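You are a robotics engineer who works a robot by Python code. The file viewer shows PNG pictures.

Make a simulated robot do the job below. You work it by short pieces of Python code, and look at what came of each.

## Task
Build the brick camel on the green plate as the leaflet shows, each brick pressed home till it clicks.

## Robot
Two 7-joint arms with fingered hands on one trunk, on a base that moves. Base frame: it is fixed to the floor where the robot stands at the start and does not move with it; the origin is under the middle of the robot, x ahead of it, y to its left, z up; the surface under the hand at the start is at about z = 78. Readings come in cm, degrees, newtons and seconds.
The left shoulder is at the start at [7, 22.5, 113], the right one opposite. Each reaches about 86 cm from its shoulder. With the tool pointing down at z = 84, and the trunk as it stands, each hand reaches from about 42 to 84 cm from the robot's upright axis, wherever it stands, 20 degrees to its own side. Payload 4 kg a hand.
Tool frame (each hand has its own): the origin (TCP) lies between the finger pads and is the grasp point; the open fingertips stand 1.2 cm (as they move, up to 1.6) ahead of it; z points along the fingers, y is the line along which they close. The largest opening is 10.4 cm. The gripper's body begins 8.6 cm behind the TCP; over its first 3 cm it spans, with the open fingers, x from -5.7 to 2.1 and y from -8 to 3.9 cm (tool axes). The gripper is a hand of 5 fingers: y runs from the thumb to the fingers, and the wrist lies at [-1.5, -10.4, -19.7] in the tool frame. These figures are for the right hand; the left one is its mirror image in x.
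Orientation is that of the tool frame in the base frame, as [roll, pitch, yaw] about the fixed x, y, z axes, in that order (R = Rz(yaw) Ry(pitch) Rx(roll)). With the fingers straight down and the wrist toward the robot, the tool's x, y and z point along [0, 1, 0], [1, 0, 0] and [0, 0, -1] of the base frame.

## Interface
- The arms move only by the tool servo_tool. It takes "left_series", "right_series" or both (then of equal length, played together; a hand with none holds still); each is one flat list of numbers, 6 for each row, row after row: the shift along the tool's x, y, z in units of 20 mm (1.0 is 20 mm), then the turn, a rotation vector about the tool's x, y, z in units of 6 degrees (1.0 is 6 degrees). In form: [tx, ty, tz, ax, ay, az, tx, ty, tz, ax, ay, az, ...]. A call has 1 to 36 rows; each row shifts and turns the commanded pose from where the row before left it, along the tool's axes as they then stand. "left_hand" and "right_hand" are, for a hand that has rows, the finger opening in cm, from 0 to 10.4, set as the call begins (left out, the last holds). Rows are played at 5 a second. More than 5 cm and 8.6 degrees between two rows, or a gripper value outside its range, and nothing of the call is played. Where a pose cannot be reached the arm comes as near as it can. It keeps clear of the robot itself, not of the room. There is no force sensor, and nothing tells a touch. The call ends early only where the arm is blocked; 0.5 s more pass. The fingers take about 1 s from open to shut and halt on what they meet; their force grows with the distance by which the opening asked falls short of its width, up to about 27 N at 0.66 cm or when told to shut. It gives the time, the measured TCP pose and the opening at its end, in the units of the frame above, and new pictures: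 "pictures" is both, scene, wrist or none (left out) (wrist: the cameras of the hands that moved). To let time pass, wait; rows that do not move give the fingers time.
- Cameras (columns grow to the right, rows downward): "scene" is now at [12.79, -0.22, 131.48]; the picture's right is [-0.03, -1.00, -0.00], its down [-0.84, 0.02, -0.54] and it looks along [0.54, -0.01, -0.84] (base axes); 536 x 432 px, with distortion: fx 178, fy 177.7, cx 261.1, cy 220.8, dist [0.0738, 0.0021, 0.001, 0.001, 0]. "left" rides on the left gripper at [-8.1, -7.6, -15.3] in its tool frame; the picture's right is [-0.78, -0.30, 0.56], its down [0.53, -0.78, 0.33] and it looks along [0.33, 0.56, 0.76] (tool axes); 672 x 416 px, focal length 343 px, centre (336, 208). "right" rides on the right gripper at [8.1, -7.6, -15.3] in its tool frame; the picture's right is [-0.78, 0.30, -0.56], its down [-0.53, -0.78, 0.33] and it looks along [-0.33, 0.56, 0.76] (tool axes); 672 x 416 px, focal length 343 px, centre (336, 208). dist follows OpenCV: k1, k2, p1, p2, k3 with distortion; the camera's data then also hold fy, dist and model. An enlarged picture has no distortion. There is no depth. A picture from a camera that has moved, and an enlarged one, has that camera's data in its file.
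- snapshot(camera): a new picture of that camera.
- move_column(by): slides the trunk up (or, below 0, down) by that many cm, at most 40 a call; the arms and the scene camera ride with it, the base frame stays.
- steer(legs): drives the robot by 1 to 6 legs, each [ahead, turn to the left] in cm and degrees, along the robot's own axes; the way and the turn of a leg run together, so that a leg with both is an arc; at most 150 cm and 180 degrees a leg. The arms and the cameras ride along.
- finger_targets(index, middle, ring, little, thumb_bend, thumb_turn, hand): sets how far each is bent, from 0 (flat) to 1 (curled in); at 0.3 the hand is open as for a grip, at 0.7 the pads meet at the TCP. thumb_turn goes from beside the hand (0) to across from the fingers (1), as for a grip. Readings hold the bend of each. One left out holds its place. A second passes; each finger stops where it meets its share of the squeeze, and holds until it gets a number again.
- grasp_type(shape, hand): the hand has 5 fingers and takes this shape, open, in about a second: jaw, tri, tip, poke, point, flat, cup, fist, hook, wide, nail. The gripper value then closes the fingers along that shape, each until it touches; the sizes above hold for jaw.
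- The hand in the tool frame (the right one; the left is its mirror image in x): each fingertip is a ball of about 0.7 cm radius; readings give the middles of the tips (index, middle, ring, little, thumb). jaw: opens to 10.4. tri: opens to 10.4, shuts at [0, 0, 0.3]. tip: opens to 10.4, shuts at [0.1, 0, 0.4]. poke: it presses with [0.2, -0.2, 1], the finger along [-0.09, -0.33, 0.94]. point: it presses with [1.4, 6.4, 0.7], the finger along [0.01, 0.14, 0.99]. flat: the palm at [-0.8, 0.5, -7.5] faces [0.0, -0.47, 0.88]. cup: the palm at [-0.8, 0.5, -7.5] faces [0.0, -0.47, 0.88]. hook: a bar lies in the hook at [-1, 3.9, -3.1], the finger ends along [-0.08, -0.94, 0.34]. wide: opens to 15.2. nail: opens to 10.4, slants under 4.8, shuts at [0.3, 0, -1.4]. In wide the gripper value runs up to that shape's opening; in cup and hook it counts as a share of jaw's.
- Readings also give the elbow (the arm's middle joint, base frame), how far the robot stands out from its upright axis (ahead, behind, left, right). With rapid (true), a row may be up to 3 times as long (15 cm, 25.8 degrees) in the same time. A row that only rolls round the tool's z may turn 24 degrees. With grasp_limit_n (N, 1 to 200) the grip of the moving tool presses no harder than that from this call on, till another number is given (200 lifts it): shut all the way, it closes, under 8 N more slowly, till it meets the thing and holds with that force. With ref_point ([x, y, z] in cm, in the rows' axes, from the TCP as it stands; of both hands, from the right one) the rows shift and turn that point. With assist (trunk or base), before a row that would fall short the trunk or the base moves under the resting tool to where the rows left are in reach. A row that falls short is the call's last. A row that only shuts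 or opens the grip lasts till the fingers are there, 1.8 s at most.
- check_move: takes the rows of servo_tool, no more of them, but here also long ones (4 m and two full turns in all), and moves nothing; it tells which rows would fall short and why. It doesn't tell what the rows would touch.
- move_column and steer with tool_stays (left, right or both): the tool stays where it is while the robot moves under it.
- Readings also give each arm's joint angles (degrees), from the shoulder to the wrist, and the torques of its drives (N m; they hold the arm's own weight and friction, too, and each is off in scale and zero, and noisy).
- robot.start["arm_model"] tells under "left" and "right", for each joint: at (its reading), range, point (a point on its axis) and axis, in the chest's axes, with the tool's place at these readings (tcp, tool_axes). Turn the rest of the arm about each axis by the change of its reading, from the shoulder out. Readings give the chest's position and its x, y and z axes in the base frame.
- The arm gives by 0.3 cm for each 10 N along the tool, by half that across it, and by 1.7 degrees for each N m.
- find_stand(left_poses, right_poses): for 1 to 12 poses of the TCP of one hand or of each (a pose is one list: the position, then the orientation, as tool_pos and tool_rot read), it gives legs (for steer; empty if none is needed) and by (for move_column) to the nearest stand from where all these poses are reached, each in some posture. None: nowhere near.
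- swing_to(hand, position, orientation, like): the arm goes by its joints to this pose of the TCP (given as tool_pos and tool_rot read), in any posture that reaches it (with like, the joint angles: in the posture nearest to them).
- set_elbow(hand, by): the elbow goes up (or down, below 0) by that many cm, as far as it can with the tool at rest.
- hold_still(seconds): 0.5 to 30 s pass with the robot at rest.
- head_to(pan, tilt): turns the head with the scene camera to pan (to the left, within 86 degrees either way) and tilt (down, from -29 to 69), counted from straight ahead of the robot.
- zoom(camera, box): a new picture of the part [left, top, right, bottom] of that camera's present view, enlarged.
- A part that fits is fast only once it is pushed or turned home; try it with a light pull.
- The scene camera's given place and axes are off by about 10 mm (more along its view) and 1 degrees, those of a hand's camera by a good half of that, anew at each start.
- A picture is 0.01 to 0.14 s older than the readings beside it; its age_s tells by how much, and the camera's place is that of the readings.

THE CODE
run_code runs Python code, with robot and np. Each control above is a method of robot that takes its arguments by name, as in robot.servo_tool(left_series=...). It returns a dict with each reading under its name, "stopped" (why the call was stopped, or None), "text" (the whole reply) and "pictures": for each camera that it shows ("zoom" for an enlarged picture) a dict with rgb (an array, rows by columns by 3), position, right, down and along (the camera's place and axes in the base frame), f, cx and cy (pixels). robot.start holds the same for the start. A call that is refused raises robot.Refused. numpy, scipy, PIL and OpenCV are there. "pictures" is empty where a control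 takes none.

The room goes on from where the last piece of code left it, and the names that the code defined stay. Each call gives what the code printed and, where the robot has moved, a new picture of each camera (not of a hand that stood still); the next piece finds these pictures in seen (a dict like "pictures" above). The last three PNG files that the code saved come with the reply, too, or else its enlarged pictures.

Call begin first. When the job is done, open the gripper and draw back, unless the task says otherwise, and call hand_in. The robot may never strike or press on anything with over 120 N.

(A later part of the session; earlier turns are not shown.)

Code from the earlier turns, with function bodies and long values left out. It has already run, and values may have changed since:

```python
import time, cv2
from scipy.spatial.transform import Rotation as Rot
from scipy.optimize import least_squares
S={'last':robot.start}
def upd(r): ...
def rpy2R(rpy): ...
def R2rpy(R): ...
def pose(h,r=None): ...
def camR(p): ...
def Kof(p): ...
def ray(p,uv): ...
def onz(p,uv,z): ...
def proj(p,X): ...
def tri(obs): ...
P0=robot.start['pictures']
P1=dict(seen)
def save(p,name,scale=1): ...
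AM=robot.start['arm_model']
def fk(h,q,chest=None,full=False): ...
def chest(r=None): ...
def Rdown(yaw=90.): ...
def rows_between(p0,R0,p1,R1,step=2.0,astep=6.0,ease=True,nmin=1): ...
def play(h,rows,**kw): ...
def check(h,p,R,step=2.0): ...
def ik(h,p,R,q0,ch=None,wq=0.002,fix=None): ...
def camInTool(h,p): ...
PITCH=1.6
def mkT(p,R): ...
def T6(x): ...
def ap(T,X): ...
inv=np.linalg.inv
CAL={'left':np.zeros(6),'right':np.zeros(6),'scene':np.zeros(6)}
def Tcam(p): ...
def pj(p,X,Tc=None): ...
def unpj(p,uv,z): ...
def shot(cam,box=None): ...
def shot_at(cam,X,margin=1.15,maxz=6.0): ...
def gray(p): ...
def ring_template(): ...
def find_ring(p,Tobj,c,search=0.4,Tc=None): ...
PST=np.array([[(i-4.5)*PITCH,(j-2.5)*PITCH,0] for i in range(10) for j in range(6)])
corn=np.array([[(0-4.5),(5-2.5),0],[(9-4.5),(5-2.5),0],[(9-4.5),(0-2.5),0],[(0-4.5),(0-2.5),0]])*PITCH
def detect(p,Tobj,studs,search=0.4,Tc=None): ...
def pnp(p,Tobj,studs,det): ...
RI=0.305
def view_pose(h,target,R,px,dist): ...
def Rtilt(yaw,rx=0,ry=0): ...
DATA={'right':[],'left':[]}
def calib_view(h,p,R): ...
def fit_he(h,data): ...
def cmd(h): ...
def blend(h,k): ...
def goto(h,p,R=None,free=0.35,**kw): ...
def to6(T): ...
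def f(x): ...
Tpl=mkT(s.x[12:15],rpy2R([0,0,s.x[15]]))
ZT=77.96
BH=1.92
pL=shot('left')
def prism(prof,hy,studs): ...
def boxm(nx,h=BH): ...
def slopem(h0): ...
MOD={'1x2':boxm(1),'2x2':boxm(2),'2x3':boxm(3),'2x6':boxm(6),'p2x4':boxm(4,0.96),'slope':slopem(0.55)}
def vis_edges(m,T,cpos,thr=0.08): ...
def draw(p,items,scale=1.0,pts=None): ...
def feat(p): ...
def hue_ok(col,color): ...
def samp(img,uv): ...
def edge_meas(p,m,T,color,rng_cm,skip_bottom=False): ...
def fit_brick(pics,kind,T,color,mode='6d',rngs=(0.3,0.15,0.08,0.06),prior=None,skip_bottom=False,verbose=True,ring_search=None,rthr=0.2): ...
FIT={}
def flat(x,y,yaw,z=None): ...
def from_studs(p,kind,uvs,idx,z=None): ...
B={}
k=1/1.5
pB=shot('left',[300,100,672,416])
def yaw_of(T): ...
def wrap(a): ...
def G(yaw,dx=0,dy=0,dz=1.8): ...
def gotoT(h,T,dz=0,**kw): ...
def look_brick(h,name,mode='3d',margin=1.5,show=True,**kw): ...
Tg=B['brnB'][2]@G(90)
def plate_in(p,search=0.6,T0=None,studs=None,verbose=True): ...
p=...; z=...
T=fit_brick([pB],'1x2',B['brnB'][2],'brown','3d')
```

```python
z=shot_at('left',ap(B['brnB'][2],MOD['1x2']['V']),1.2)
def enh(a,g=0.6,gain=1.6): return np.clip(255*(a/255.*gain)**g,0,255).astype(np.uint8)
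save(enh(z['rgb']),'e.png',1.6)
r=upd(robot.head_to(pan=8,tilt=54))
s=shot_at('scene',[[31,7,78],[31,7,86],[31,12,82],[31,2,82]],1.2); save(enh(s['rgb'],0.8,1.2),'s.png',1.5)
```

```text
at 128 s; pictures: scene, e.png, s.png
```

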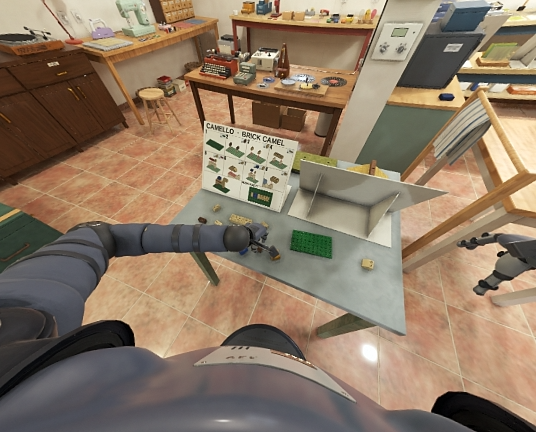

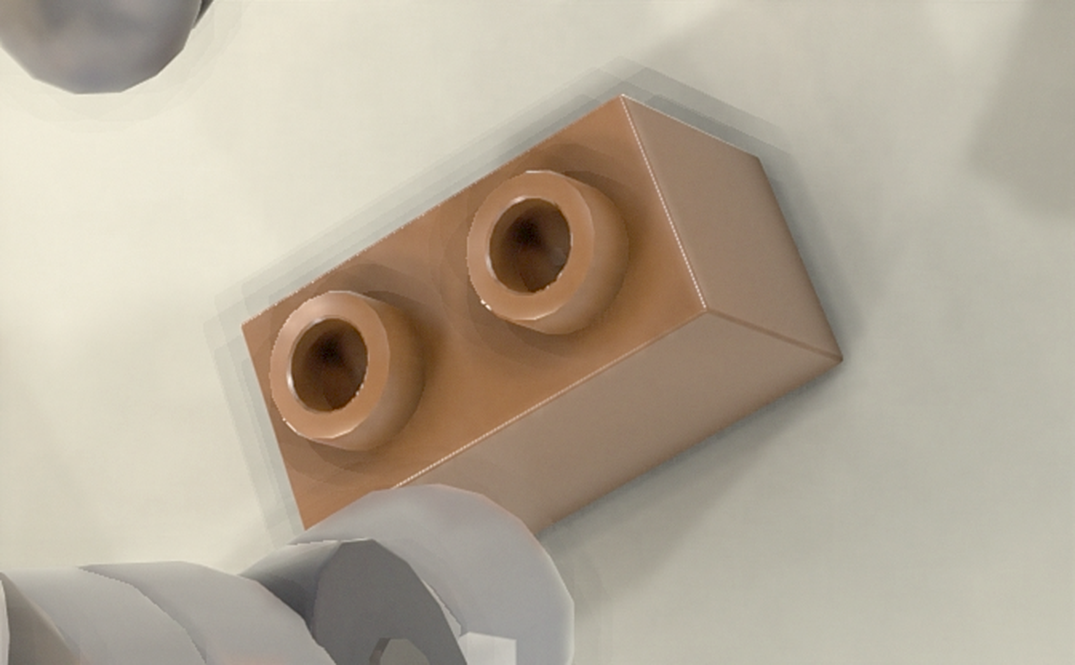

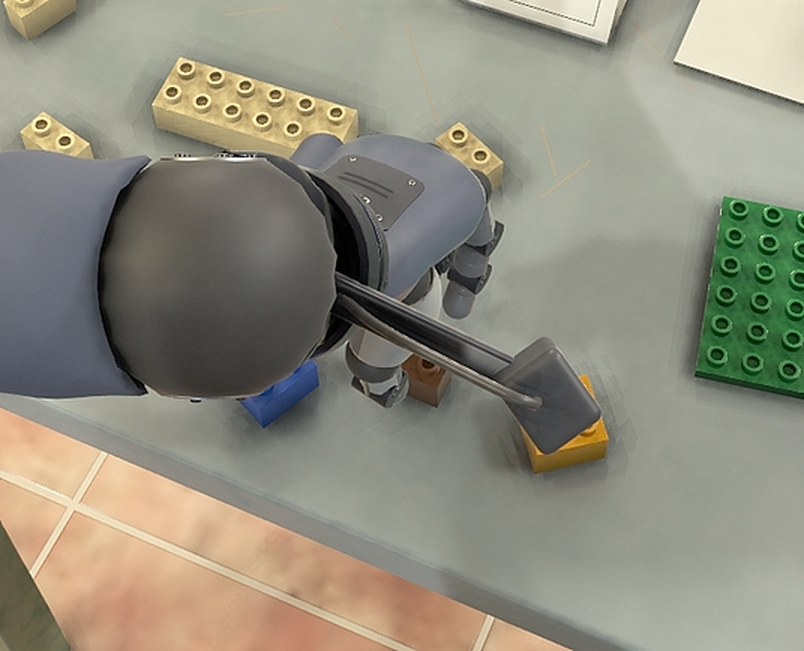

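```python
_find_ring0=find_ring
ANG=np.linspace(0,2*np.pi,60,endpoint=False)
def find_ring(p,Tobj,c,search=0.4,Tc=None):
    f=_find_ring0(p,Tobj,c,search,Tc)
    if f is None: return None
    u,sc,cc,patch=f
    Tc=Tcam(p) if Tc is None else Tc
    pxcm=p['f']/np.linalg.norm(ap(Tobj,cc)[0]-Tc[:3,3])
    if pxcm<45 or sc<0.12: return f
    if '_gs' not in p: p['_gs']=cv2.GaussianBlur(gray(p),(0,0),0.7)
    cc=cc.copy()
    for span in (0.08,0.04):
        rr=RI+np.arange(-span-0.01,span+0.0101,0.005)
        X=np.stack([cc[0]+np.cos(ANG)[:,None]*rr,cc[1]+np.sin(ANG)[:,None]*rr,np.full((len(ANG),len(rr)),cc[2])],-1)
        pr=samp(p['_gs'],pj(p,ap(Tobj,X.reshape(-1,3)),Tc).reshape(len(ANG),len(rr),2))
        g=pr[:,4:]-pr[:,:-4]; k_=g.argmax(1); rk=rr[2:-2][k_]; gk=g.max(1)
        ok=(k_>0)&(k_<g.shape[1]-1)&(gk>0.04)
        if ok.sum()<30: return (u,sc*0.5,f[2],patch)
        A=np.c_[np.cos(ANG),np.sin(ANG),np.ones(len(ANG))][ok]; y=rk[ok]; w=np.ones(len(y))
        for _ in range(6):
            x=np.linalg.lstsq(A*w[:,None],y*w,rcond=None)[0]; e=y-A@x; w=1/np.sqrt(1+(e/0.006)**2)
        cc[:2]+=x[:2]
    if np.mean(np.abs(e)<0.015)*ok.mean()<0.6: return (u,sc*0.5,f[2],patch)
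    return pj(p,ap(Tobj,cc),Tc)[0],sc,cc,patch
FIX={}
def Traw(p): return mkT(np.array(p['position'],float),camR(p))@T6(CAL[p['cam']])
def Tcam(p): return p['Tfix'] if 'Tfix' in p else Traw(p)
CTn={'right':None,'left':None}
for h in CTn:
    Ts=[inv(z_['tools'][h])@mkT(np.array(z_['position']),camR(z_)) for z_,*_ in DATA[h]]
    CTn[h]=mkT(np.mean([T[:3,3] for T in Ts],0),Rot.from_matrix([T[:3,:3] for T in Ts]).mean().as_matrix()); print(h,CTn[h][:3,3],np.std([T[:3,3] for T in Ts],0))
def CinT(h): return CTn[h]@T6(CAL[h])
def vis_studs(p,T,studs,mask=None):
    uv=pj(p,ap(T,studs)); Hh,W=p['rgb'].shape[:2]
    ok=(uv[:,0]>8)&(uv[:,0]<W-8)&(uv[:,1]>8)&(uv[:,1]<Hh-8)
    col=samp(cv2.blur(p['rgb'].astype(np.float32),(9,9)),uv[None])[0]
    return ok&(col[:,1]>1.25*col[:,0])&(col[:,1]>1.25*col[:,2])
def locate(h,verbose=True,search=0.55):
    """camera pose tied to the plate; returns the camera pose"""
    p=shot(h); ok=vis_studs(p,Tpl,PST)
    if ok.sum()<6: print('plate not seen'); return Traw(p)
    z=shot_at(h,ap(Tpl,PST[ok]),1.15); ok=vis_studs(z,Tpl,PST)
    T=plate_in(z,search,studs=PST[ok],verbose=verbose)
    if T is None: return Traw(p)
    return Tpl@inv(T)@Traw(z)
def shot_fix(h,X,Tc,margin=1.3,maxz=6.0):
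    p=shot(h); p['Tfix']=Tc; uv=pj(p,X); Hh,W=p['rgb'].shape[:2]
    lo=uv.min(0);hi=uv.max(0);c=(lo+hi)/2
    zf=min(maxz,W/((hi[0]-lo[0])*margin+1e-6),Hh/((hi[1]-lo[1])*margin+1e-6))
    if zf<=1.05: return p
    w,h_=W/zf,Hh/zf
    c=np.array([np.clip(c[0],w/2,W-w/2),np.clip(c[1],h_/2,Hh-h_/2)])
    z=shot(h,[c[0]-w/2,c[1]-h_/2,c[0]+w/2,c[1]+h_/2]); z['Tfix']=Tc
    return z
def pts_of(kind,T): m=MOD[kind]; return ap(T,np.vstack([m['V'],m['studs']]))
def cmdT(h): return mkT(*cmd(h))
def nudge(h,Tnow,Twant,**kw):
    """move by the difference between where the tool is seen and where it should be"""
    p,R=cmd(h); kw.setdefault('free',0)
    return goto(h,p+Twant[:3,3]-Tnow[:3,3],Twant[:3,:3]@Tnow[:3,:3].T@R,**kw)
Tc=locate('left'); Tt=Tc@inv(CinT('left')); print('tool',Tt[:3,3],R2rpy(Tt[:3,:3]),'cmd',cmd('left')[0],R2rpy(cmd('left')[1]))
b=B['brnB']; z=shot_fix('left',pts_of(b[0],b[2]),Tc); b[2]=fit_brick([z],b[0],b[2],b[1],'3d'); T=fit_brick([z],b[0],b[2],b[1],'6d')
Tg=b[2]@G(90)
nudge('left',Tt,Tg,step=1.0)
upd(robot.hold_still(seconds=0.5))
Tc=locate('left'); Tt=Tc@inv(CinT('left')); print('tool',Tt[:3,3],R2rpy(Tt[:3,:3]),'want',Tg[:3,3],R2rpy(Tg[:3,:3]))
z=shot_fix('left',pts_of(b[0],b[2]),Tc,1.8); T=fit_brick([z],b[0],b[2],b[1],'6d'); save(draw(z,[(b[0],T)]),'fit.png')
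```

```text
right [  8.089  -7.624 -15.233] [0.066 0.065 0.059]
left [ -8.066  -7.733 -15.219] [0.077 0.097 0.106]
plate 23 0.065 [ 37.13  -13.795  78.941] [  0.005   0.049 -94.771]
tool [30.975  6.631 82.321] [-179.674   -0.146   73.514] cmd [30.965  6.625 82.267] [-179.93    -0.035   73.245]
1x2 brown [30.995  6.912 77.96 ] [  0.      0.    -16.523] {'rings': [2], 'ring_mm': 0.231, 'edges': [71], 'edge_mm': 0.105, 'inl': 0.77}
1x2 brown [31.109  6.971 77.717] [ -0.393   0.41  -16.548] {'rings': [2], 'ring_mm': 0.137, 'edges': [71], 'edge_mm': 0.035, 'inl': 0.99}
left at [31.07  6.85 79.74] [179.6   0.1  73.2] err [ 0.084 -0.057  0.034] 0.14 deg w 3.28 q [46.6, 37.4, -86.2, 113.7, 14.4, -67.0, 70.0]
plate 12 0.035 [ 37.045 -13.856  78.854] [  0.034   0.017 -94.745]
tool [31.032  6.846 79.767] [179.733   0.053  73.069] want [30.995  6.912 79.76 ] [180.      0.     73.477]
1x2 brown [31.111  6.961 77.748] [ -0.347   0.068 -16.155] {'rings': [2], 'ring_mm': 0.081, 'edges': [71], 'edge_mm': 0.076, 'inl': 1.0}
at 130 s; pictures: scene, left, fit.png
```

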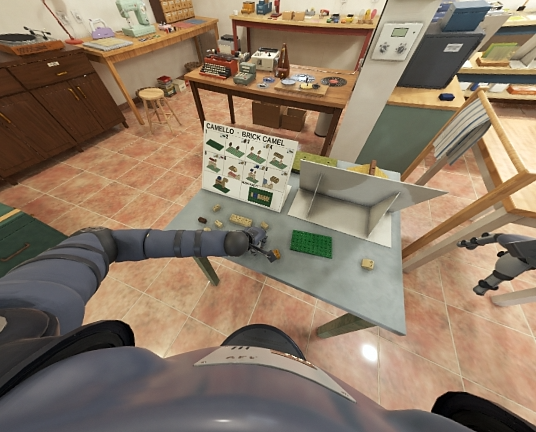

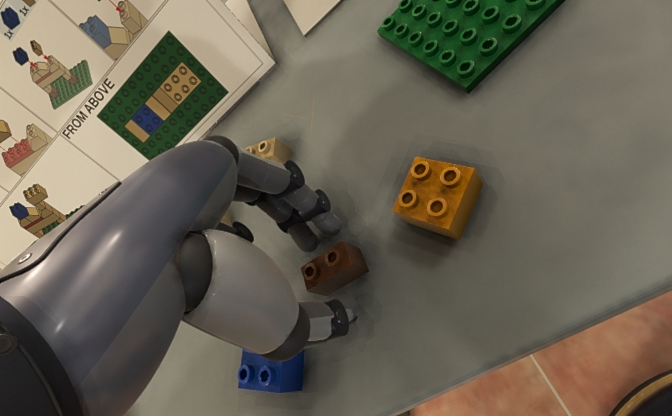

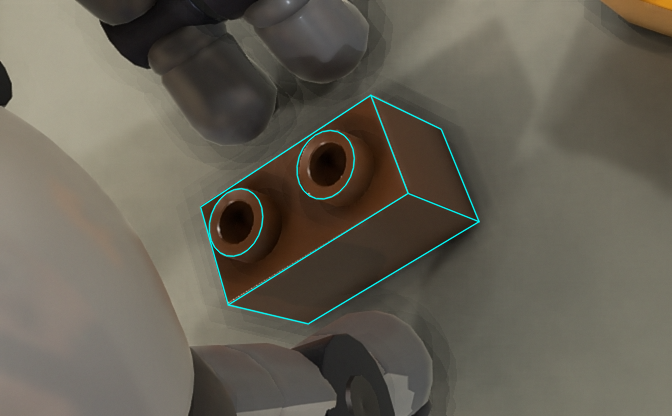

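```python
for h in CTn: print(h,camInTool(h,shot(h))[0])
CTn['right'][:3,3]=[8.08,-7.66,-15.29];CTn['left'][:3,3]=[-8.08,-7.66,-15.29]
def fit_dims(z,name):
    kind,color,T=B[name]; T=fit_brick([z],kind,T,color,'6d'); m=MOD[kind]
    p,Tc,pxcm,dets,em=FIT['ms'][0]
    X=np.array([e[0] for e in em]); uv=np.array([e[1] for e in em]); nn=np.array([e[2] for e in em])
    hx,hy=m['V'][:,0].max(),m['V'][:,1].max()
    def f(x):
        Tn=T@T6(x[:6]); Y=X*[(hx-x[6])/hx,(hy-x[6])/hy,1]; Y[:,2]=BH-(BH-Y[:,2])*(BH-x[7])/BH
        st=m['studs'][[d[0] for d in dets]]+[0,0,x[8]]
        return np.r_[((pj(p,ap(Tn,st),Tc)-np.array([d[1] for d in dets]))/pxcm*4).ravel(),((pj(p,ap(Tn,Y),Tc)-uv)*nn).sum(1)/pxcm,
                     (Tn[2,3]-ZT)*1.0,R2rpy(Tn[:3,:3])[:2]*0.1]
    s=least_squares(f,np.zeros(9),loss='cauchy',f_scale=0.01); Tn=T@T6(s.x[:6]); print('  extra gap, bottom cut, stud dh',s.x[6:],'z',Tn[2,3].round(3),R2rpy(Tn[:3,:3]),np.median(np.abs(s.fun)))
for n in ['brnB','orng']:
    if n=='orng':
        z=shot_fix('left',pts_of(B[n][0],B[n][2]),Tc,1.6); B[n][2]=fit_brick([z],'2x2',B[n][2],'tan','3d',ring_search=0.6)
    z=shot_fix('left',pts_of(B[n][0],B[n][2]),Tc,1.15); fit_dims(z,n)
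```

```text
right [  8.187  -7.563 -15.238]
left [ -8.09   -7.885 -15.111]
1x2 brown [31.113  6.956 77.749] [ -0.321  -0.041 -16.161] {'rings': [2], 'ring_mm': 0.046, 'edges': [77], 'edge_mm': 0.076, 'inl': 1.0}
  extra gap, bottom cut, stud dh [ 0.019 -0.009 -0.034] z 77.961 [  0.037  -0.312 -16.122] 0.0035398883259390034
2x2 tan [29.425  0.111 77.96 ] [   0.       0.    -157.726] {'rings': [4], 'ring_mm': 0.188, 'edges': [116], 'edge_mm': 0.094, 'inl': 0.91}
2x2 tan [29.489  0.108 77.835] [   0.03     0.311 -157.597] {'rings': [4], 'ring_mm': 0.056, 'edges': [116], 'edge_mm': 0.049, 'inl': 0.99}
  extra gap, bottom cut, stud dh [ 0.011  0.053 -0.017] z 77.959 [  -0.165   -0.067 -157.568] 0.00348358691665558
at 130 s; pictures: 245_zoom.png, 247_zoom.png, 249_zoom.png
```

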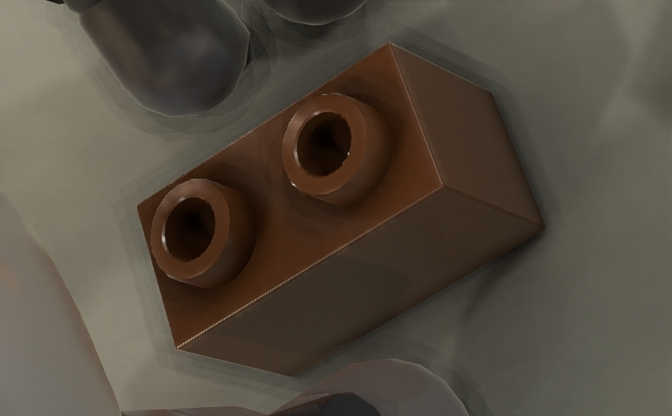

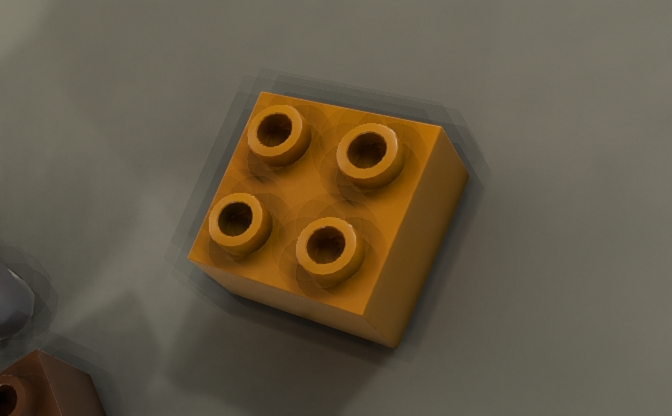

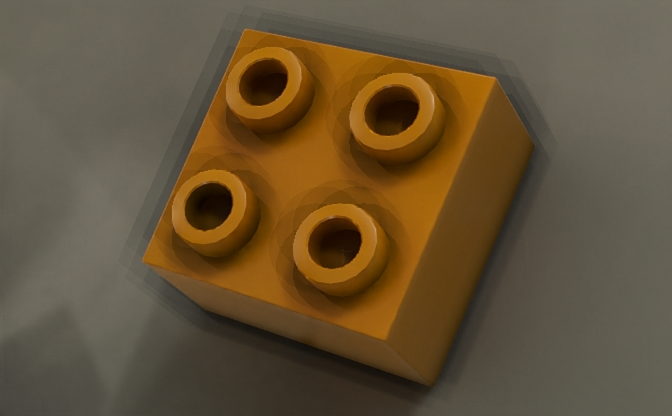

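```python
CTn['right'][:3,3]=[8.08,-7.64,-15.26];CTn['left'][:3,3]=[-8.08,-7.64,-15.26]
GAP=0.038; SH=0.43
MOD={'1x2':boxm(1),'2x2':boxm(2),'2x3':boxm(3),'2x6':boxm(6),'p2x4':boxm(4,0.96),'slope':slopem(0.55)}
def grip(h,w,lim=None,n=1):
    kw={h+'_hand':w}
    if lim: kw['grasp_limit_n']=lim
    r=upd(robot.servo_tool(**{h+'_series':[0.]*6*n},**kw))
    print('grip',r[h+'_gripper_width'],np.array(r[h+'_fingertips'])[[0,1,4]].tolist()); return r
HELD={}
def inhand(h,name,guess=None,show=True,margin=1.5,**kw):
    """brick pose in the tool frame, from the hand's own camera"""
    b=B[name]; Tb=HELD[h][1] if guess is None else guess
    z=shot_fix(h,pts_of(b[0],Tb),CinT(h),margin)
    Tb=fit_brick([z],b[0],Tb,b[1],'6d',verbose=False,**kw); HELD[h]=(name,Tb)
    E=Tb[:3,:3]@[0,0,1]; print('in hand',Tb[:3,3],'tilt about x,y: %.2f %.2f'%(np.degrees(np.arctan2(E[1],-E[2])),np.degrees(np.arctan2(-E[0],-E[2]))),'yaw %.2f'%yaw_of(Tb),FIT['info'])
    if show: save(np.hstack([enh(z['rgb'],0.8,1.2),draw(z,[(b[0],Tb)])]),'inhand.png')
    return Tb
Tb=inhand('left','brnB',inv(Tt)@B['brnB'][2],show=False)
grip('left',0,12)
Tb=inhand('left','brnB',show=False)
p,R=cmd('left'); goto('left',p+[0,0,3.5],R,step=1.0,extra=2)
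Tb=inhand('left','brnB'); print(S['last']['left_fingertips'])
```

```text
in hand [0.02  0.03  1.777] tilt about x,y: -0.11 0.34 yaw 89.17 {'rings': [2], 'ring_mm': 0.021, 'edges': [74], 'edge_mm': 0.035, 'inl': 0.99}
grip 1.05 [[-0.82, 1.0, 0.41], [0.86, 1.16, 0.45], [-0.01, -1.6, 0.26]]
in hand [ 0.053 -0.206  1.792] tilt about x,y: 0.33 0.54 yaw 93.37 {'rings': [2], 'ring_mm': 0.022, 'edges': [63], 'edge_mm': 0.075, 'inl': 0.97}
left at [31.07  6.98 83.35] [179.6   0.1  73.2] err [0.084 0.073 0.144] 0.14 deg w 0.91 q [49.1, 38.7, -84.0, 118.4, 18.3, -71.2, 68.6]
in hand [ 0.06  -0.234  1.807] tilt about x,y: 3.58 1.90 yaw 93.16 {'rings': [2], 'ring_mm': 0.023, 'edges': [60], 'edge_mm': 0.051, 'inl': 0.97}
[[-0.89, 1.06, 0.46], [0.86, 1.16, 0.45], [2.5, -0.48, -6.48], [3.79, -0.58, -6.98], [0.03, -1.5, 0.31]]
at 133 s; pictures: scene, left, inhand.png
```

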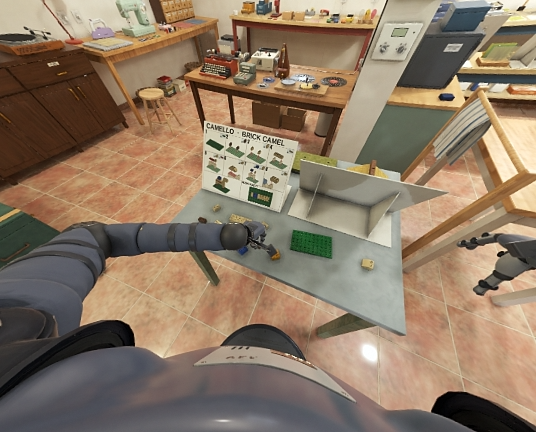

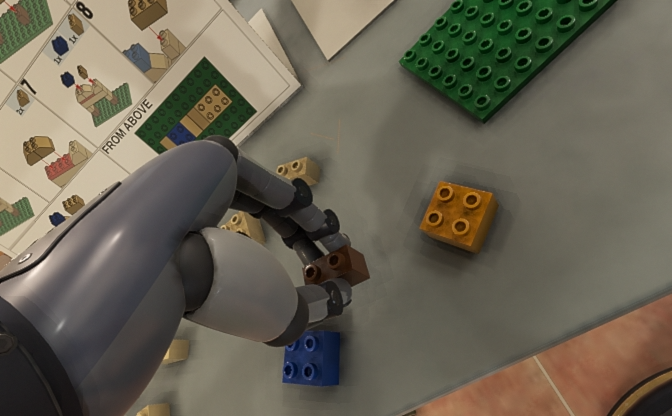

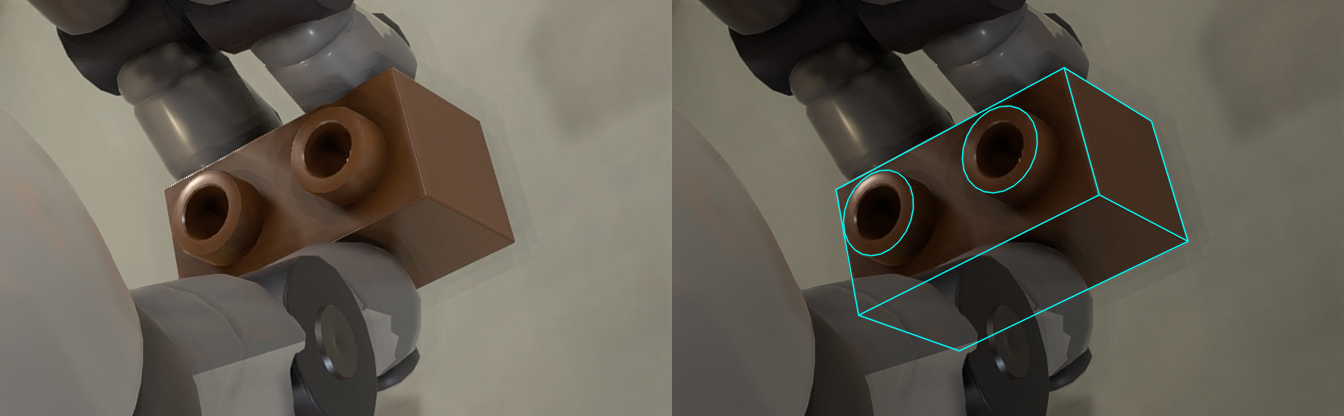

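```python
def target(col,level,flip=False):
    """col: centre column of the brick, level: height of its underside over the plate's top"""
    return Tpl@T6([(col-4.5)*PITCH,0,level-SH,0,0,180 if flip else 0])
Tw=target(1,0); Tg=Tw@inv(HELD['left'][1]); print(Tg[:3,3],R2rpy(Tg[:3,:3]))
p,R=cmd('left'); goto('left',p+[2,-2,5],R)
print(check('left',Tg[:3,3]+[0,0,6],Tg[:3,:3]))
for c in (1,6):
    T=target(c,0)@inv(HELD['left'][1]); q,e=ik('left',T[:3,3],T[:3,:3],S['last']['left_joint angles']); print(q,e,fk('left',q,chest(),True)[2][[3,5]])
```

```text
[37.628 -8.442 80.394] [176.418   1.895  -1.583]
left at [33.21  4.64 88.23] [179.7   0.   73.2] err [ 0.195 -0.293 -0.026] 0.11 deg w 0.96 q [55.3, 34.5, -80.9, 118.1, 26.0, -77.0, 66.6]
every row is in reach
left fingertips at the last pose, as now bent (base frame): [[36.5, -9.2, 86.1], [38.2, -9.3, 86.0], [40.1, -7.3, 92.7], [41.3, -7.3, 93.2], [37.4, -6.7, 86.0]]
[ 47.625   7.742 -61.738  65.953  75.957 -61.773 -51.597] 0.0032713472645016 [[ 18.302  25.196 101.606]
 [ 40.073   3.153  99.366]]
[ 49.538  -4.278 -63.231  55.151  72.413 -58.959 -49.787] 0.0039799319568939034 [[ 18.853  18.254 102.519]
 [ 39.411  -4.819  99.366]]
at 134 s; pictures: scene, left
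```

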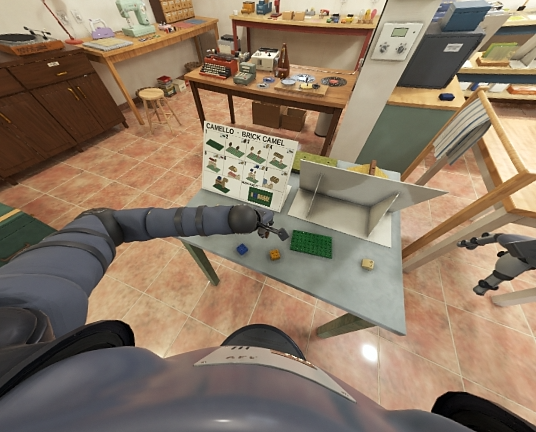

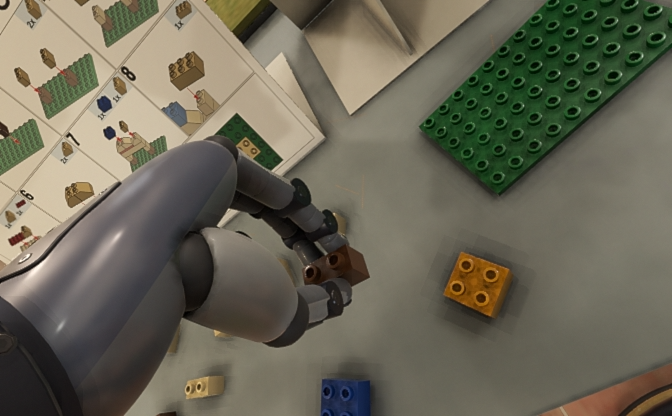

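```python
gotoT('left',Tg,6); gotoT('left',Tg,2.0,step=1.5)
Tb=inhand('left','brnB',show=False)
grip('left',0,25,n=3)
r=upd(robot.head_to(pan=-12,tilt=54))
def state(h,Tw,show=True,**kw):
    Tc=locate(h,verbose=False); Tt=Tc@inv(CinT(h))
    Tb=inhand(h,HELD[h][0],show=show,**kw)
    E=to6(inv(Tw)@Tt@Tb); print('brick vs seat: mm',(E[:3]*10).round(2),'deg',E[3:].round(2))
    return Tt,Tb,E
Tt,Tb,E=state('left',Tw)
s=shot_at('scene',ap(Tpl,corn),1.2); save(enh(s['rgb'],0.8,1.2),'s.png',1.5)
```

```text
left at [37.49 -8.28 86.37] [176.5   2.1  -1.4] err [-0.138  0.162 -0.024] 0.28 deg w 0.97 q [66.3, 14.5, -85.3, 74.0, 96.2, -50.6, -42.5]
left at [37.65 -8.37 82.26] [176.6   2.   -1.4] err [ 0.022  0.072 -0.134] 0.27 deg w 0.97 q [62.7, 12.6, -86.3, 68.5, 96.9, -48.1, -47.8]
in hand [ 0.    -0.335  1.692] tilt about x,y: 4.18 1.49 yaw 92.18 {'rings': [2], 'ring_mm': 0.005, 'edges': [36], 'edge_mm': 0.059, 'inl': 0.94}
grip 0.74 [[-0.82, 1.0, 0.41], [0.78, 1.11, 0.38], [0.12, -1.48, 0.26]]
in hand [ 0.084 -0.245  1.778] tilt about x,y: 4.37 0.59 yaw 91.65 {'rings': [2], 'ring_mm': 0.027, 'edges': [36], 'edge_mm': 0.088, 'inl': 0.89}
brick vs seat: mm [-2.92 -0.49 19.89] deg [-1.44  0.98  1.66]
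at 140 s; pictures: scene, left, inhand.png, s.png
```

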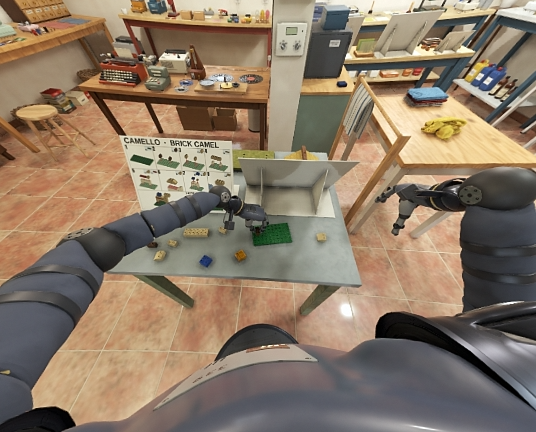

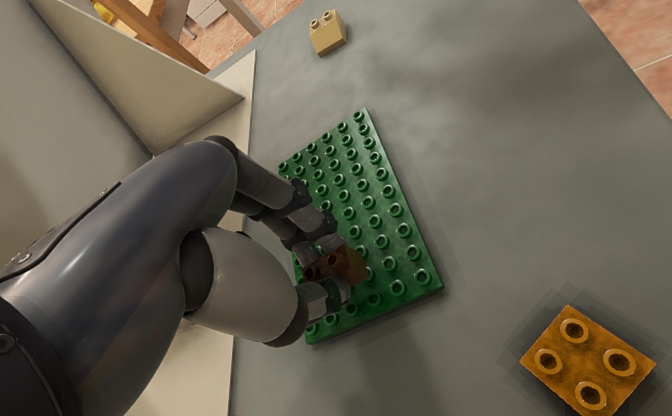

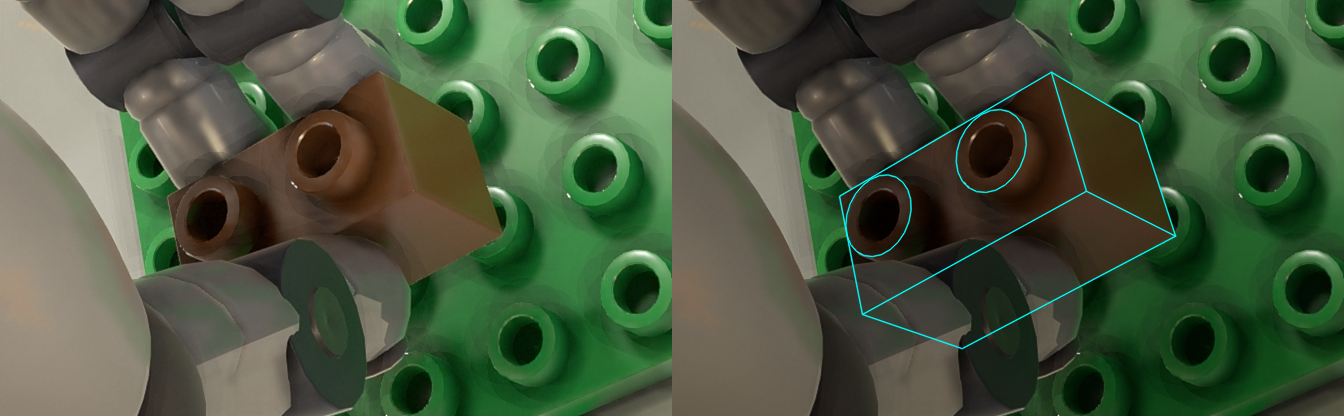

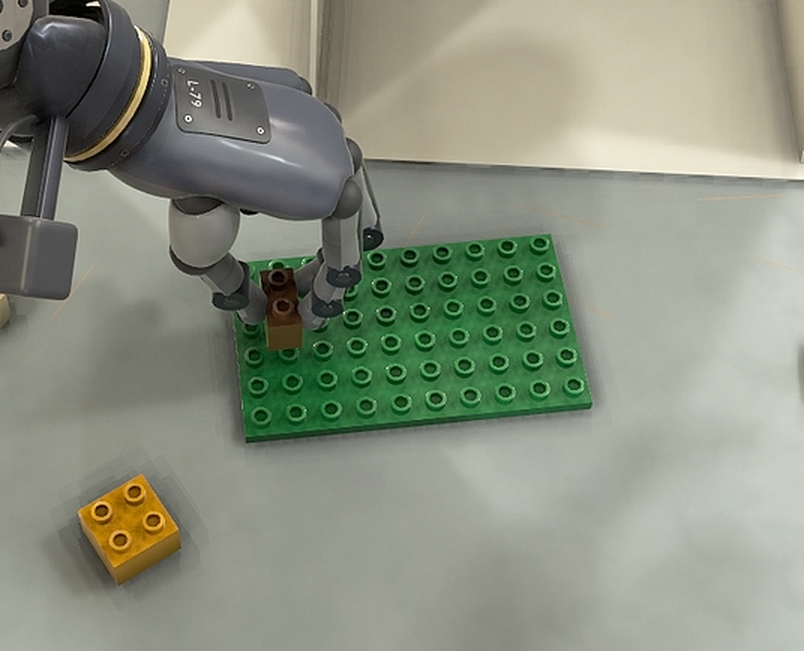

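```python
HS=np.array([[0,0,-0.8,2.2],[-0.5,2.5,-3,2.6],[0,-3,-3,2.4],[-2.5,1.5,-6.5,3.8],[0,1.5,-7.5,3.2],[0,-3.5,-7,3.0],[-1.5,-2,-10.5,4.6],[-1.5,-6.5,-15,4.6],[-1.5,-10.4,-19.7,5.0],[8.6,-8.2,-16.3,3.2],[3.5,-8.5,-17,2.5]])
def spheres(h,T,q=None,ch=None):
    s=HS.copy()
    if h=='left': s[:,0]*=-1
    out=np.c_[ap(T,s[:,:3]),s[:,3]]
    if q is not None:
        pts=fk(h,q,ch or chest(),True)[2]; sh,el,wr=pts[1],pts[3],pts[5]
        t=np.linspace(0,1,9)[:,None]
        out=np.vstack([out,np.c_[el+(wr-el)*t,np.linspace(5.8,4.5,9)],np.c_[sh+(el-sh)*t[3:],np.full(6,6.2)]])
    return out
def d_rect(X,o,a,b):
    la,lb=np.linalg.norm(a),np.linalg.norm(b); d=X-o
    s=np.clip(d@a/la**2,0,1); t=np.clip(d@b/lb**2,0,1)
    return np.linalg.norm(d-s[:,None]*a-t[:,None]*b,axis=1)
# stand corners from the calibrated wrist cameras
for P in (P0,P1):
    for c in P: P[c]['cam']=c
def tri2(obs):
    A=np.zeros((3,3));b=np.zeros(3)
    for p,uv in obs:
        o=Tcam(p)[:3,3]; v=unpj(p,[uv],0)[0]-o; v/=np.linalg.norm(v); M=np.eye(3)-np.outer(v,v); A+=M;b+=M@o
    X=np.linalg.solve(A,b); print(X,[np.round(pj(p,X)[0]-uv,1) for p,uv in obs]); return X
sTL=tri2([(P0['left'],[627+0,245]) ,(P1['right'],[41,119])]) if False else None
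tri2([(P1['left'],[605,317]),(P1['right'],[41,119]),(P0['scene'],[275,140])])
print('stand2 leaflet foot L',unpj(P1['left'],[[566,244]],ZT),unpj(P0['left'],[[555,190]],ZT),'base near L',unpj(P1['left'],[[610,360]],ZT),unpj(P1['right'],[[31,215],[222,371]],ZT))
print('stand1 foot',unpj(P0['left'],[[589,369]],ZT),unpj(pL,[[361,233]],ZT)); tri2([(P0['left'],[490,124]),(P1['left'],[537,238])])
tri2([(P1['right'],[299,349]),(P0['scene'],[470,162]),(P1['scene'],[390,229])])
```

```text
[ 55.076  -4.656 103.651] [array([ 2.2, -0.8]), array([0.9, 1.7]), array([-1.5, -0.5])]
stand2 leaflet foot L [[69.703 -8.866 77.96 ]] [[69.539 -8.547 77.96 ]] base near L [[50.664 -3.32  77.96 ]] [[ 50.922  -3.567  77.96 ]
 [ 40.547 -44.395  77.96 ]]
stand1 foot [[51.135 -0.081 77.96 ]] [[61.749 41.146 77.96 ]]
[ 65.868  -3.606 104.254] [array([ 0.7, -0.3]), array([-0.4,  0.1])]
[ 44.477 -46.172 102.906] [array([0.6, 2.2]), array([1.6, 0.9]), array([-1.7, -1.2])]
at 140 s; pictures: none, as the robot has not moved
```

```python
U=np.array([np.cos(np.radians(-14.3)),np.sin(np.radians(-14.3)),0]); V=np.array([-U[1],U[0],0])
W2=-V*42.8
RECT={'s2face':(np.array([55.1,-4.7,103.7]),W2,np.array([14.5,-4.0,-25.7])),
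      's2back':(np.array([55.1,-4.7,103.7]),W2,np.array([-4.3,1.2,-25.7])),
      's1face':(np.array([65.9,-3.6,104.2]),-W2,np.array([-14.8,3.5,-26.2]))}
def env_clear(sp,table=True):
    X,r=sp[:,:3],sp[:,3]; d={k:float((d_rect(X,*v)-r).min()) for k,v in RECT.items()}
    if table:
        over=(X@U>17-r)&(X@V>-38-r)&(X@V<57+r)
        d['table']=float((X[over,2]-r[over]-ZT).min()) if over.any() else 99
    return d
def pair_clear(a,b): return float((np.linalg.norm(a[:,None,:3]-b[None,:,:3],axis=2)-a[:,None,3]-b[None,:,3]).min())
def seg_block(a,b,sp):
    d=b-a; t=np.clip((sp[:,:3]-a)@d/(d@d),0,0.88); return float((np.linalg.norm(a+t[:,None]*d-sp[:,:3],axis=1)-sp[:,3]).min())
def body_clear(sp,ch=None):
    cp,cR=ch or chest(); X=(sp[:11,:3]-cp)@cR
    return float((np.hypot(np.maximum(X[:,0],0)/1.0,np.maximum(np.abs(X[:,1])-12,0))-18-sp[:11,3]).min())
def find_observer(h,tgt,others,az,el,dist=(24,33),n=3000,seed=0,top=3,minclear=4.5,extra=None):
    rng=np.random.default_rng(seed); C=CinT(h); res=[]; tgt=np.array(tgt,float); pc,Rc0=pose(h)
    for i in range(n):
        a,e,d=np.radians(rng.uniform(*az)),np.radians(rng.uniform(*el)),rng.uniform(*dist)
        v=np.array([np.cos(a)*np.cos(e),np.sin(a)*np.cos(e),np.sin(e)]); cam=tgt+v*d
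        px=np.array([rng.uniform(110,250),rng.uniform(90,330)])
        if h=='left': px[0]=672-px[0]
        dc=np.array([(px[0]-336)/343.4,(px[1]-208)/343.4,1]); dc/=np.linalg.norm(dc)
        Rc=Rot.from_rotvec(-v*rng.uniform(0,2*np.pi)).as_matrix()@Rot.align_vectors([-v],[dc])[0].as_matrix()
        T=mkT(cam,Rc)@inv(C); sp=spheres(h,T)
        c=min(min(env_clear(sp).values())-1.5,pair_clear(sp,others),body_clear(sp))
        if extra is not None: c=min(c,pair_clear(sp,extra))
        if c<minclear: continue
        ang=np.degrees(Rot.from_matrix(Rc0.T@T[:3,:3]).magnitude())
        res.append((ang*0.03+d*0.15-min(c,7)*0.3,T,c))
    res.sort(key=lambda x:x[0]); out=[]
    for sc,T,c in res[:25]:
        q,e=ik(h,T[:3,3],T[:3,:3],S['last'][h+'_joint angles']); lim=np.array(AM[h]['range']); mg=np.minimum(q-lim[:,0],lim[:,1]-q).min()
        if e>0.05 or mg<5: continue
        sp=spheres(h,T,q); c2=min(min(env_clear(sp).values()),pair_clear(sp,others))
        if c2<minclear-1: continue
        out.append((T,q)); print(T[:3,3].round(1),R2rpy(T[:3,:3]).round(0),'cam',(T@C)[:3,3].round(1),'clear %.1f %.1f'%(c,c2),q.round(0))
        if len(out)>=top: break
    return out
oth=np.vstack([spheres('left',mkT(*pose('left')),S['last']['left_joint angles']),spheres('left',target(6,0)@inv(HELD['left'][1]))])
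print(env_clear(oth))
OB=find_observer('right',[37.3,-12,81],oth,az=(195,225),el=(25,40),dist=(26,36),n=6000)
```

```text
{'s2face': 11.035153635958068, 's2back': 5.188180588000825, 's1face': 13.230347190608184, 'table': 1.004432132940309}
[ 29.5 -27.4  86.8] [158.  -2.  94.] cam [ 15.8 -20.   98.1] clear 5.9 6.7 [-23.  14.  10. 131.  21. -49.  -2.]
[ 30.4 -27.3  86. ] [160. -10.  90.] cam [ 17.6 -20.7  98.8] clear 5.1 6.6 [-21.  12.  12. 128.  25. -51.   1.]
[ 31.8 -27.7  87.7] [163.   6. 103.] cam [ 17.8 -20.8  98.9] clear 5.5 5.5 [-15.  23.   6. 128.  24. -58.  -5.]
at 140 s; pictures: none, as the robot has not moved
```

```python
To=OB[0][0]
gotoT('right',To,8,w=0.5); gotoT('right',To,0.5,extra=2)
def state2(h,Tw,o=None,show=True,margin=1.6,**kw):
    o=o or ('left' if h=='right' else 'right'); name=HELD[h][0]; kind,color=B[name][:2]
    Tc=locate(h,verbose=False); Tt=Tc@inv(CinT(h)); To_=locate(o,verbose=False)
    Tb=Tt@HELD[h][1]
    z1=shot_fix(h,pts_of(kind,Tb),Tc,margin); z2=shot_fix(o,pts_of(kind,Tb),To_,margin*1.3)
    Tb=fit_brick([z1,z2],kind,Tb,color,'6d',verbose=False,**kw); HELD[h]=(name,inv(Tt)@Tb)
    E=to6(inv(Tw)@Tb); H6=HELD[h][1]; e=H6[:3,2]
    print('vs seat mm',(E[:3]*10).round(2),'deg',E[3:].round(2),'| in hand',H6[:3,3].round(2),'%.1f %.1f %.1f'%(np.degrees(np.arctan2(e[1],-e[2])),np.degrees(np.arctan2(-e[0],-e[2])),yaw_of(H6)),FIT['info'])
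    if show:
        im=[np.hstack([enh(z['rgb'],0.8,1.2),draw(z,[(kind,Tb)])]) for z in (z1,z2)]; save(np.vstack(im),'state.png')
    return Tt,Tb,E
Tt,Tb,E=state2('left',Tw)
```

```text
right at [ 29.85 -27.22  94.53] [157.8  -1.3  94.2] err [ 0.306  0.169 -0.269] 0.34 deg w 0.62 q [-16.6, 20.4, 11.2, 140.3, 22.3, -64.7, 6.5]
right at [ 29.51 -27.33  87.29] [157.8  -1.5  94.4] err [-0.034  0.059 -0.009] 0.36 deg w 0.67 q [-23.1, 17.3, 8.5, 131.1, 19.9, -49.2, 2.1]
vs seat mm [-3.12 -0.53 19.55] deg [-0.96  1.16  0.71] | in hand [ 0.08 -0.27  1.79] 4.6 1.1 92.6 {'rings': [2, 2], 'ring_mm': 0.034, 'edges': [29, 32], 'edge_mm': 0.075, 'inl': 0.85}
at 144 s; pictures: scene, right, state.png
```

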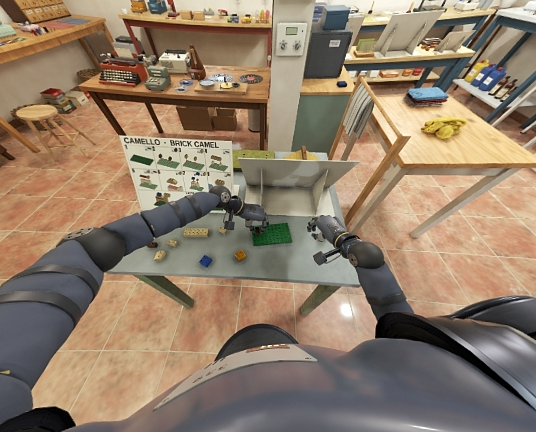

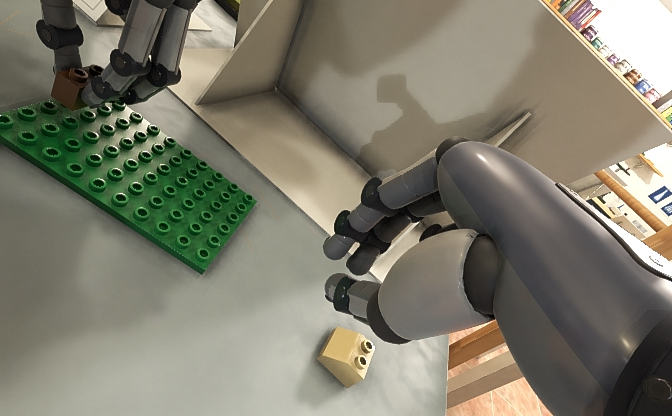

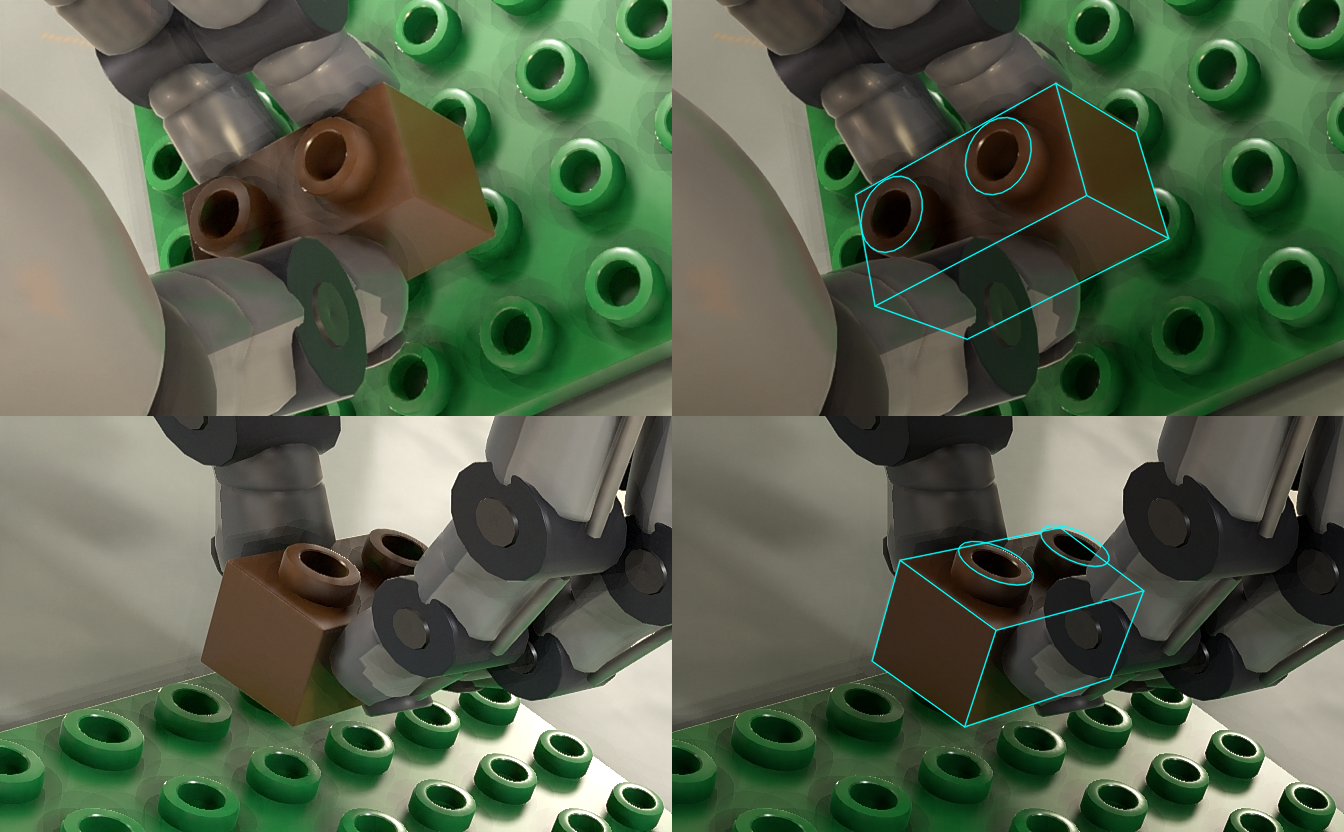

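```python
def hue_ok(col,color):
    r_,g_,b_=[col[...,i]**2 for i in range(3)]
    if color=='tan': return (r_>b_*1.4)&(g_>b_*1.15)&(r_>g_*0.98)&(r_>40)
    if color=='brown': return (r_>g_*1.02)&(r_>b_*1.5)
    if color=='red': return (r_>g_*1.8)&(r_>b_*1.8)
    if color=='blue': return (b_>r_*1.5)&(b_>g_*1.15)
    return r_>-1
def servo(h,Tw,Tt,Tb,hz,gain=1.0,rot=True,step=0.6,**kw):
    Tbw=Tw@T6([0,0,hz,0,0,0])
    if not rot: Tbw=mkT(Tbw[:3,3],Tb[:3,:3])
    E=to6(inv(Tb)@Tbw); Tbw=Tb@T6(E*gain)
    nudge(h,Tt,Tbw@inv(Tb)@Tt,step=step,quiet=True,extra=1,**kw); upd(robot.hold_still(seconds=0.5))
servo('left',Tw,Tt,Tb,0.8)
Tt,Tb,E=state2('left',Tw,show=False)
servo('left',Tw,Tt,Tb,0.6)
Tt,Tb,E=state2('left',Tw)
print(S['last']['left_joint torques'])
```

```text
vs seat mm [ 1.82 -0.52  8.12] deg [ 0.86 -0.86  3.21] | in hand [ 0.18 -0.24  1.8 ] 3.9 1.7 89.2 {'rings': [2, 2], 'ring_mm': 0.084, 'edges': [43, 40], 'edge_mm': 0.053, 'inl': 0.99}
vs seat mm [-0.28  1.63  6.06] deg [-0.26 -0.18 -0.55] | in hand [ 0.2  -0.21  1.82] 3.3 1.5 90.0 {'rings': [2, 2], 'ring_mm': 0.05, 'edges': [40, 41], 'edge_mm': 0.067, 'inl': 0.86}
[16.09, -0.21, 5.24, 5.29, 0.59, 0.29, 0.01]
at 147 s; pictures: scene, left, state.png
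```

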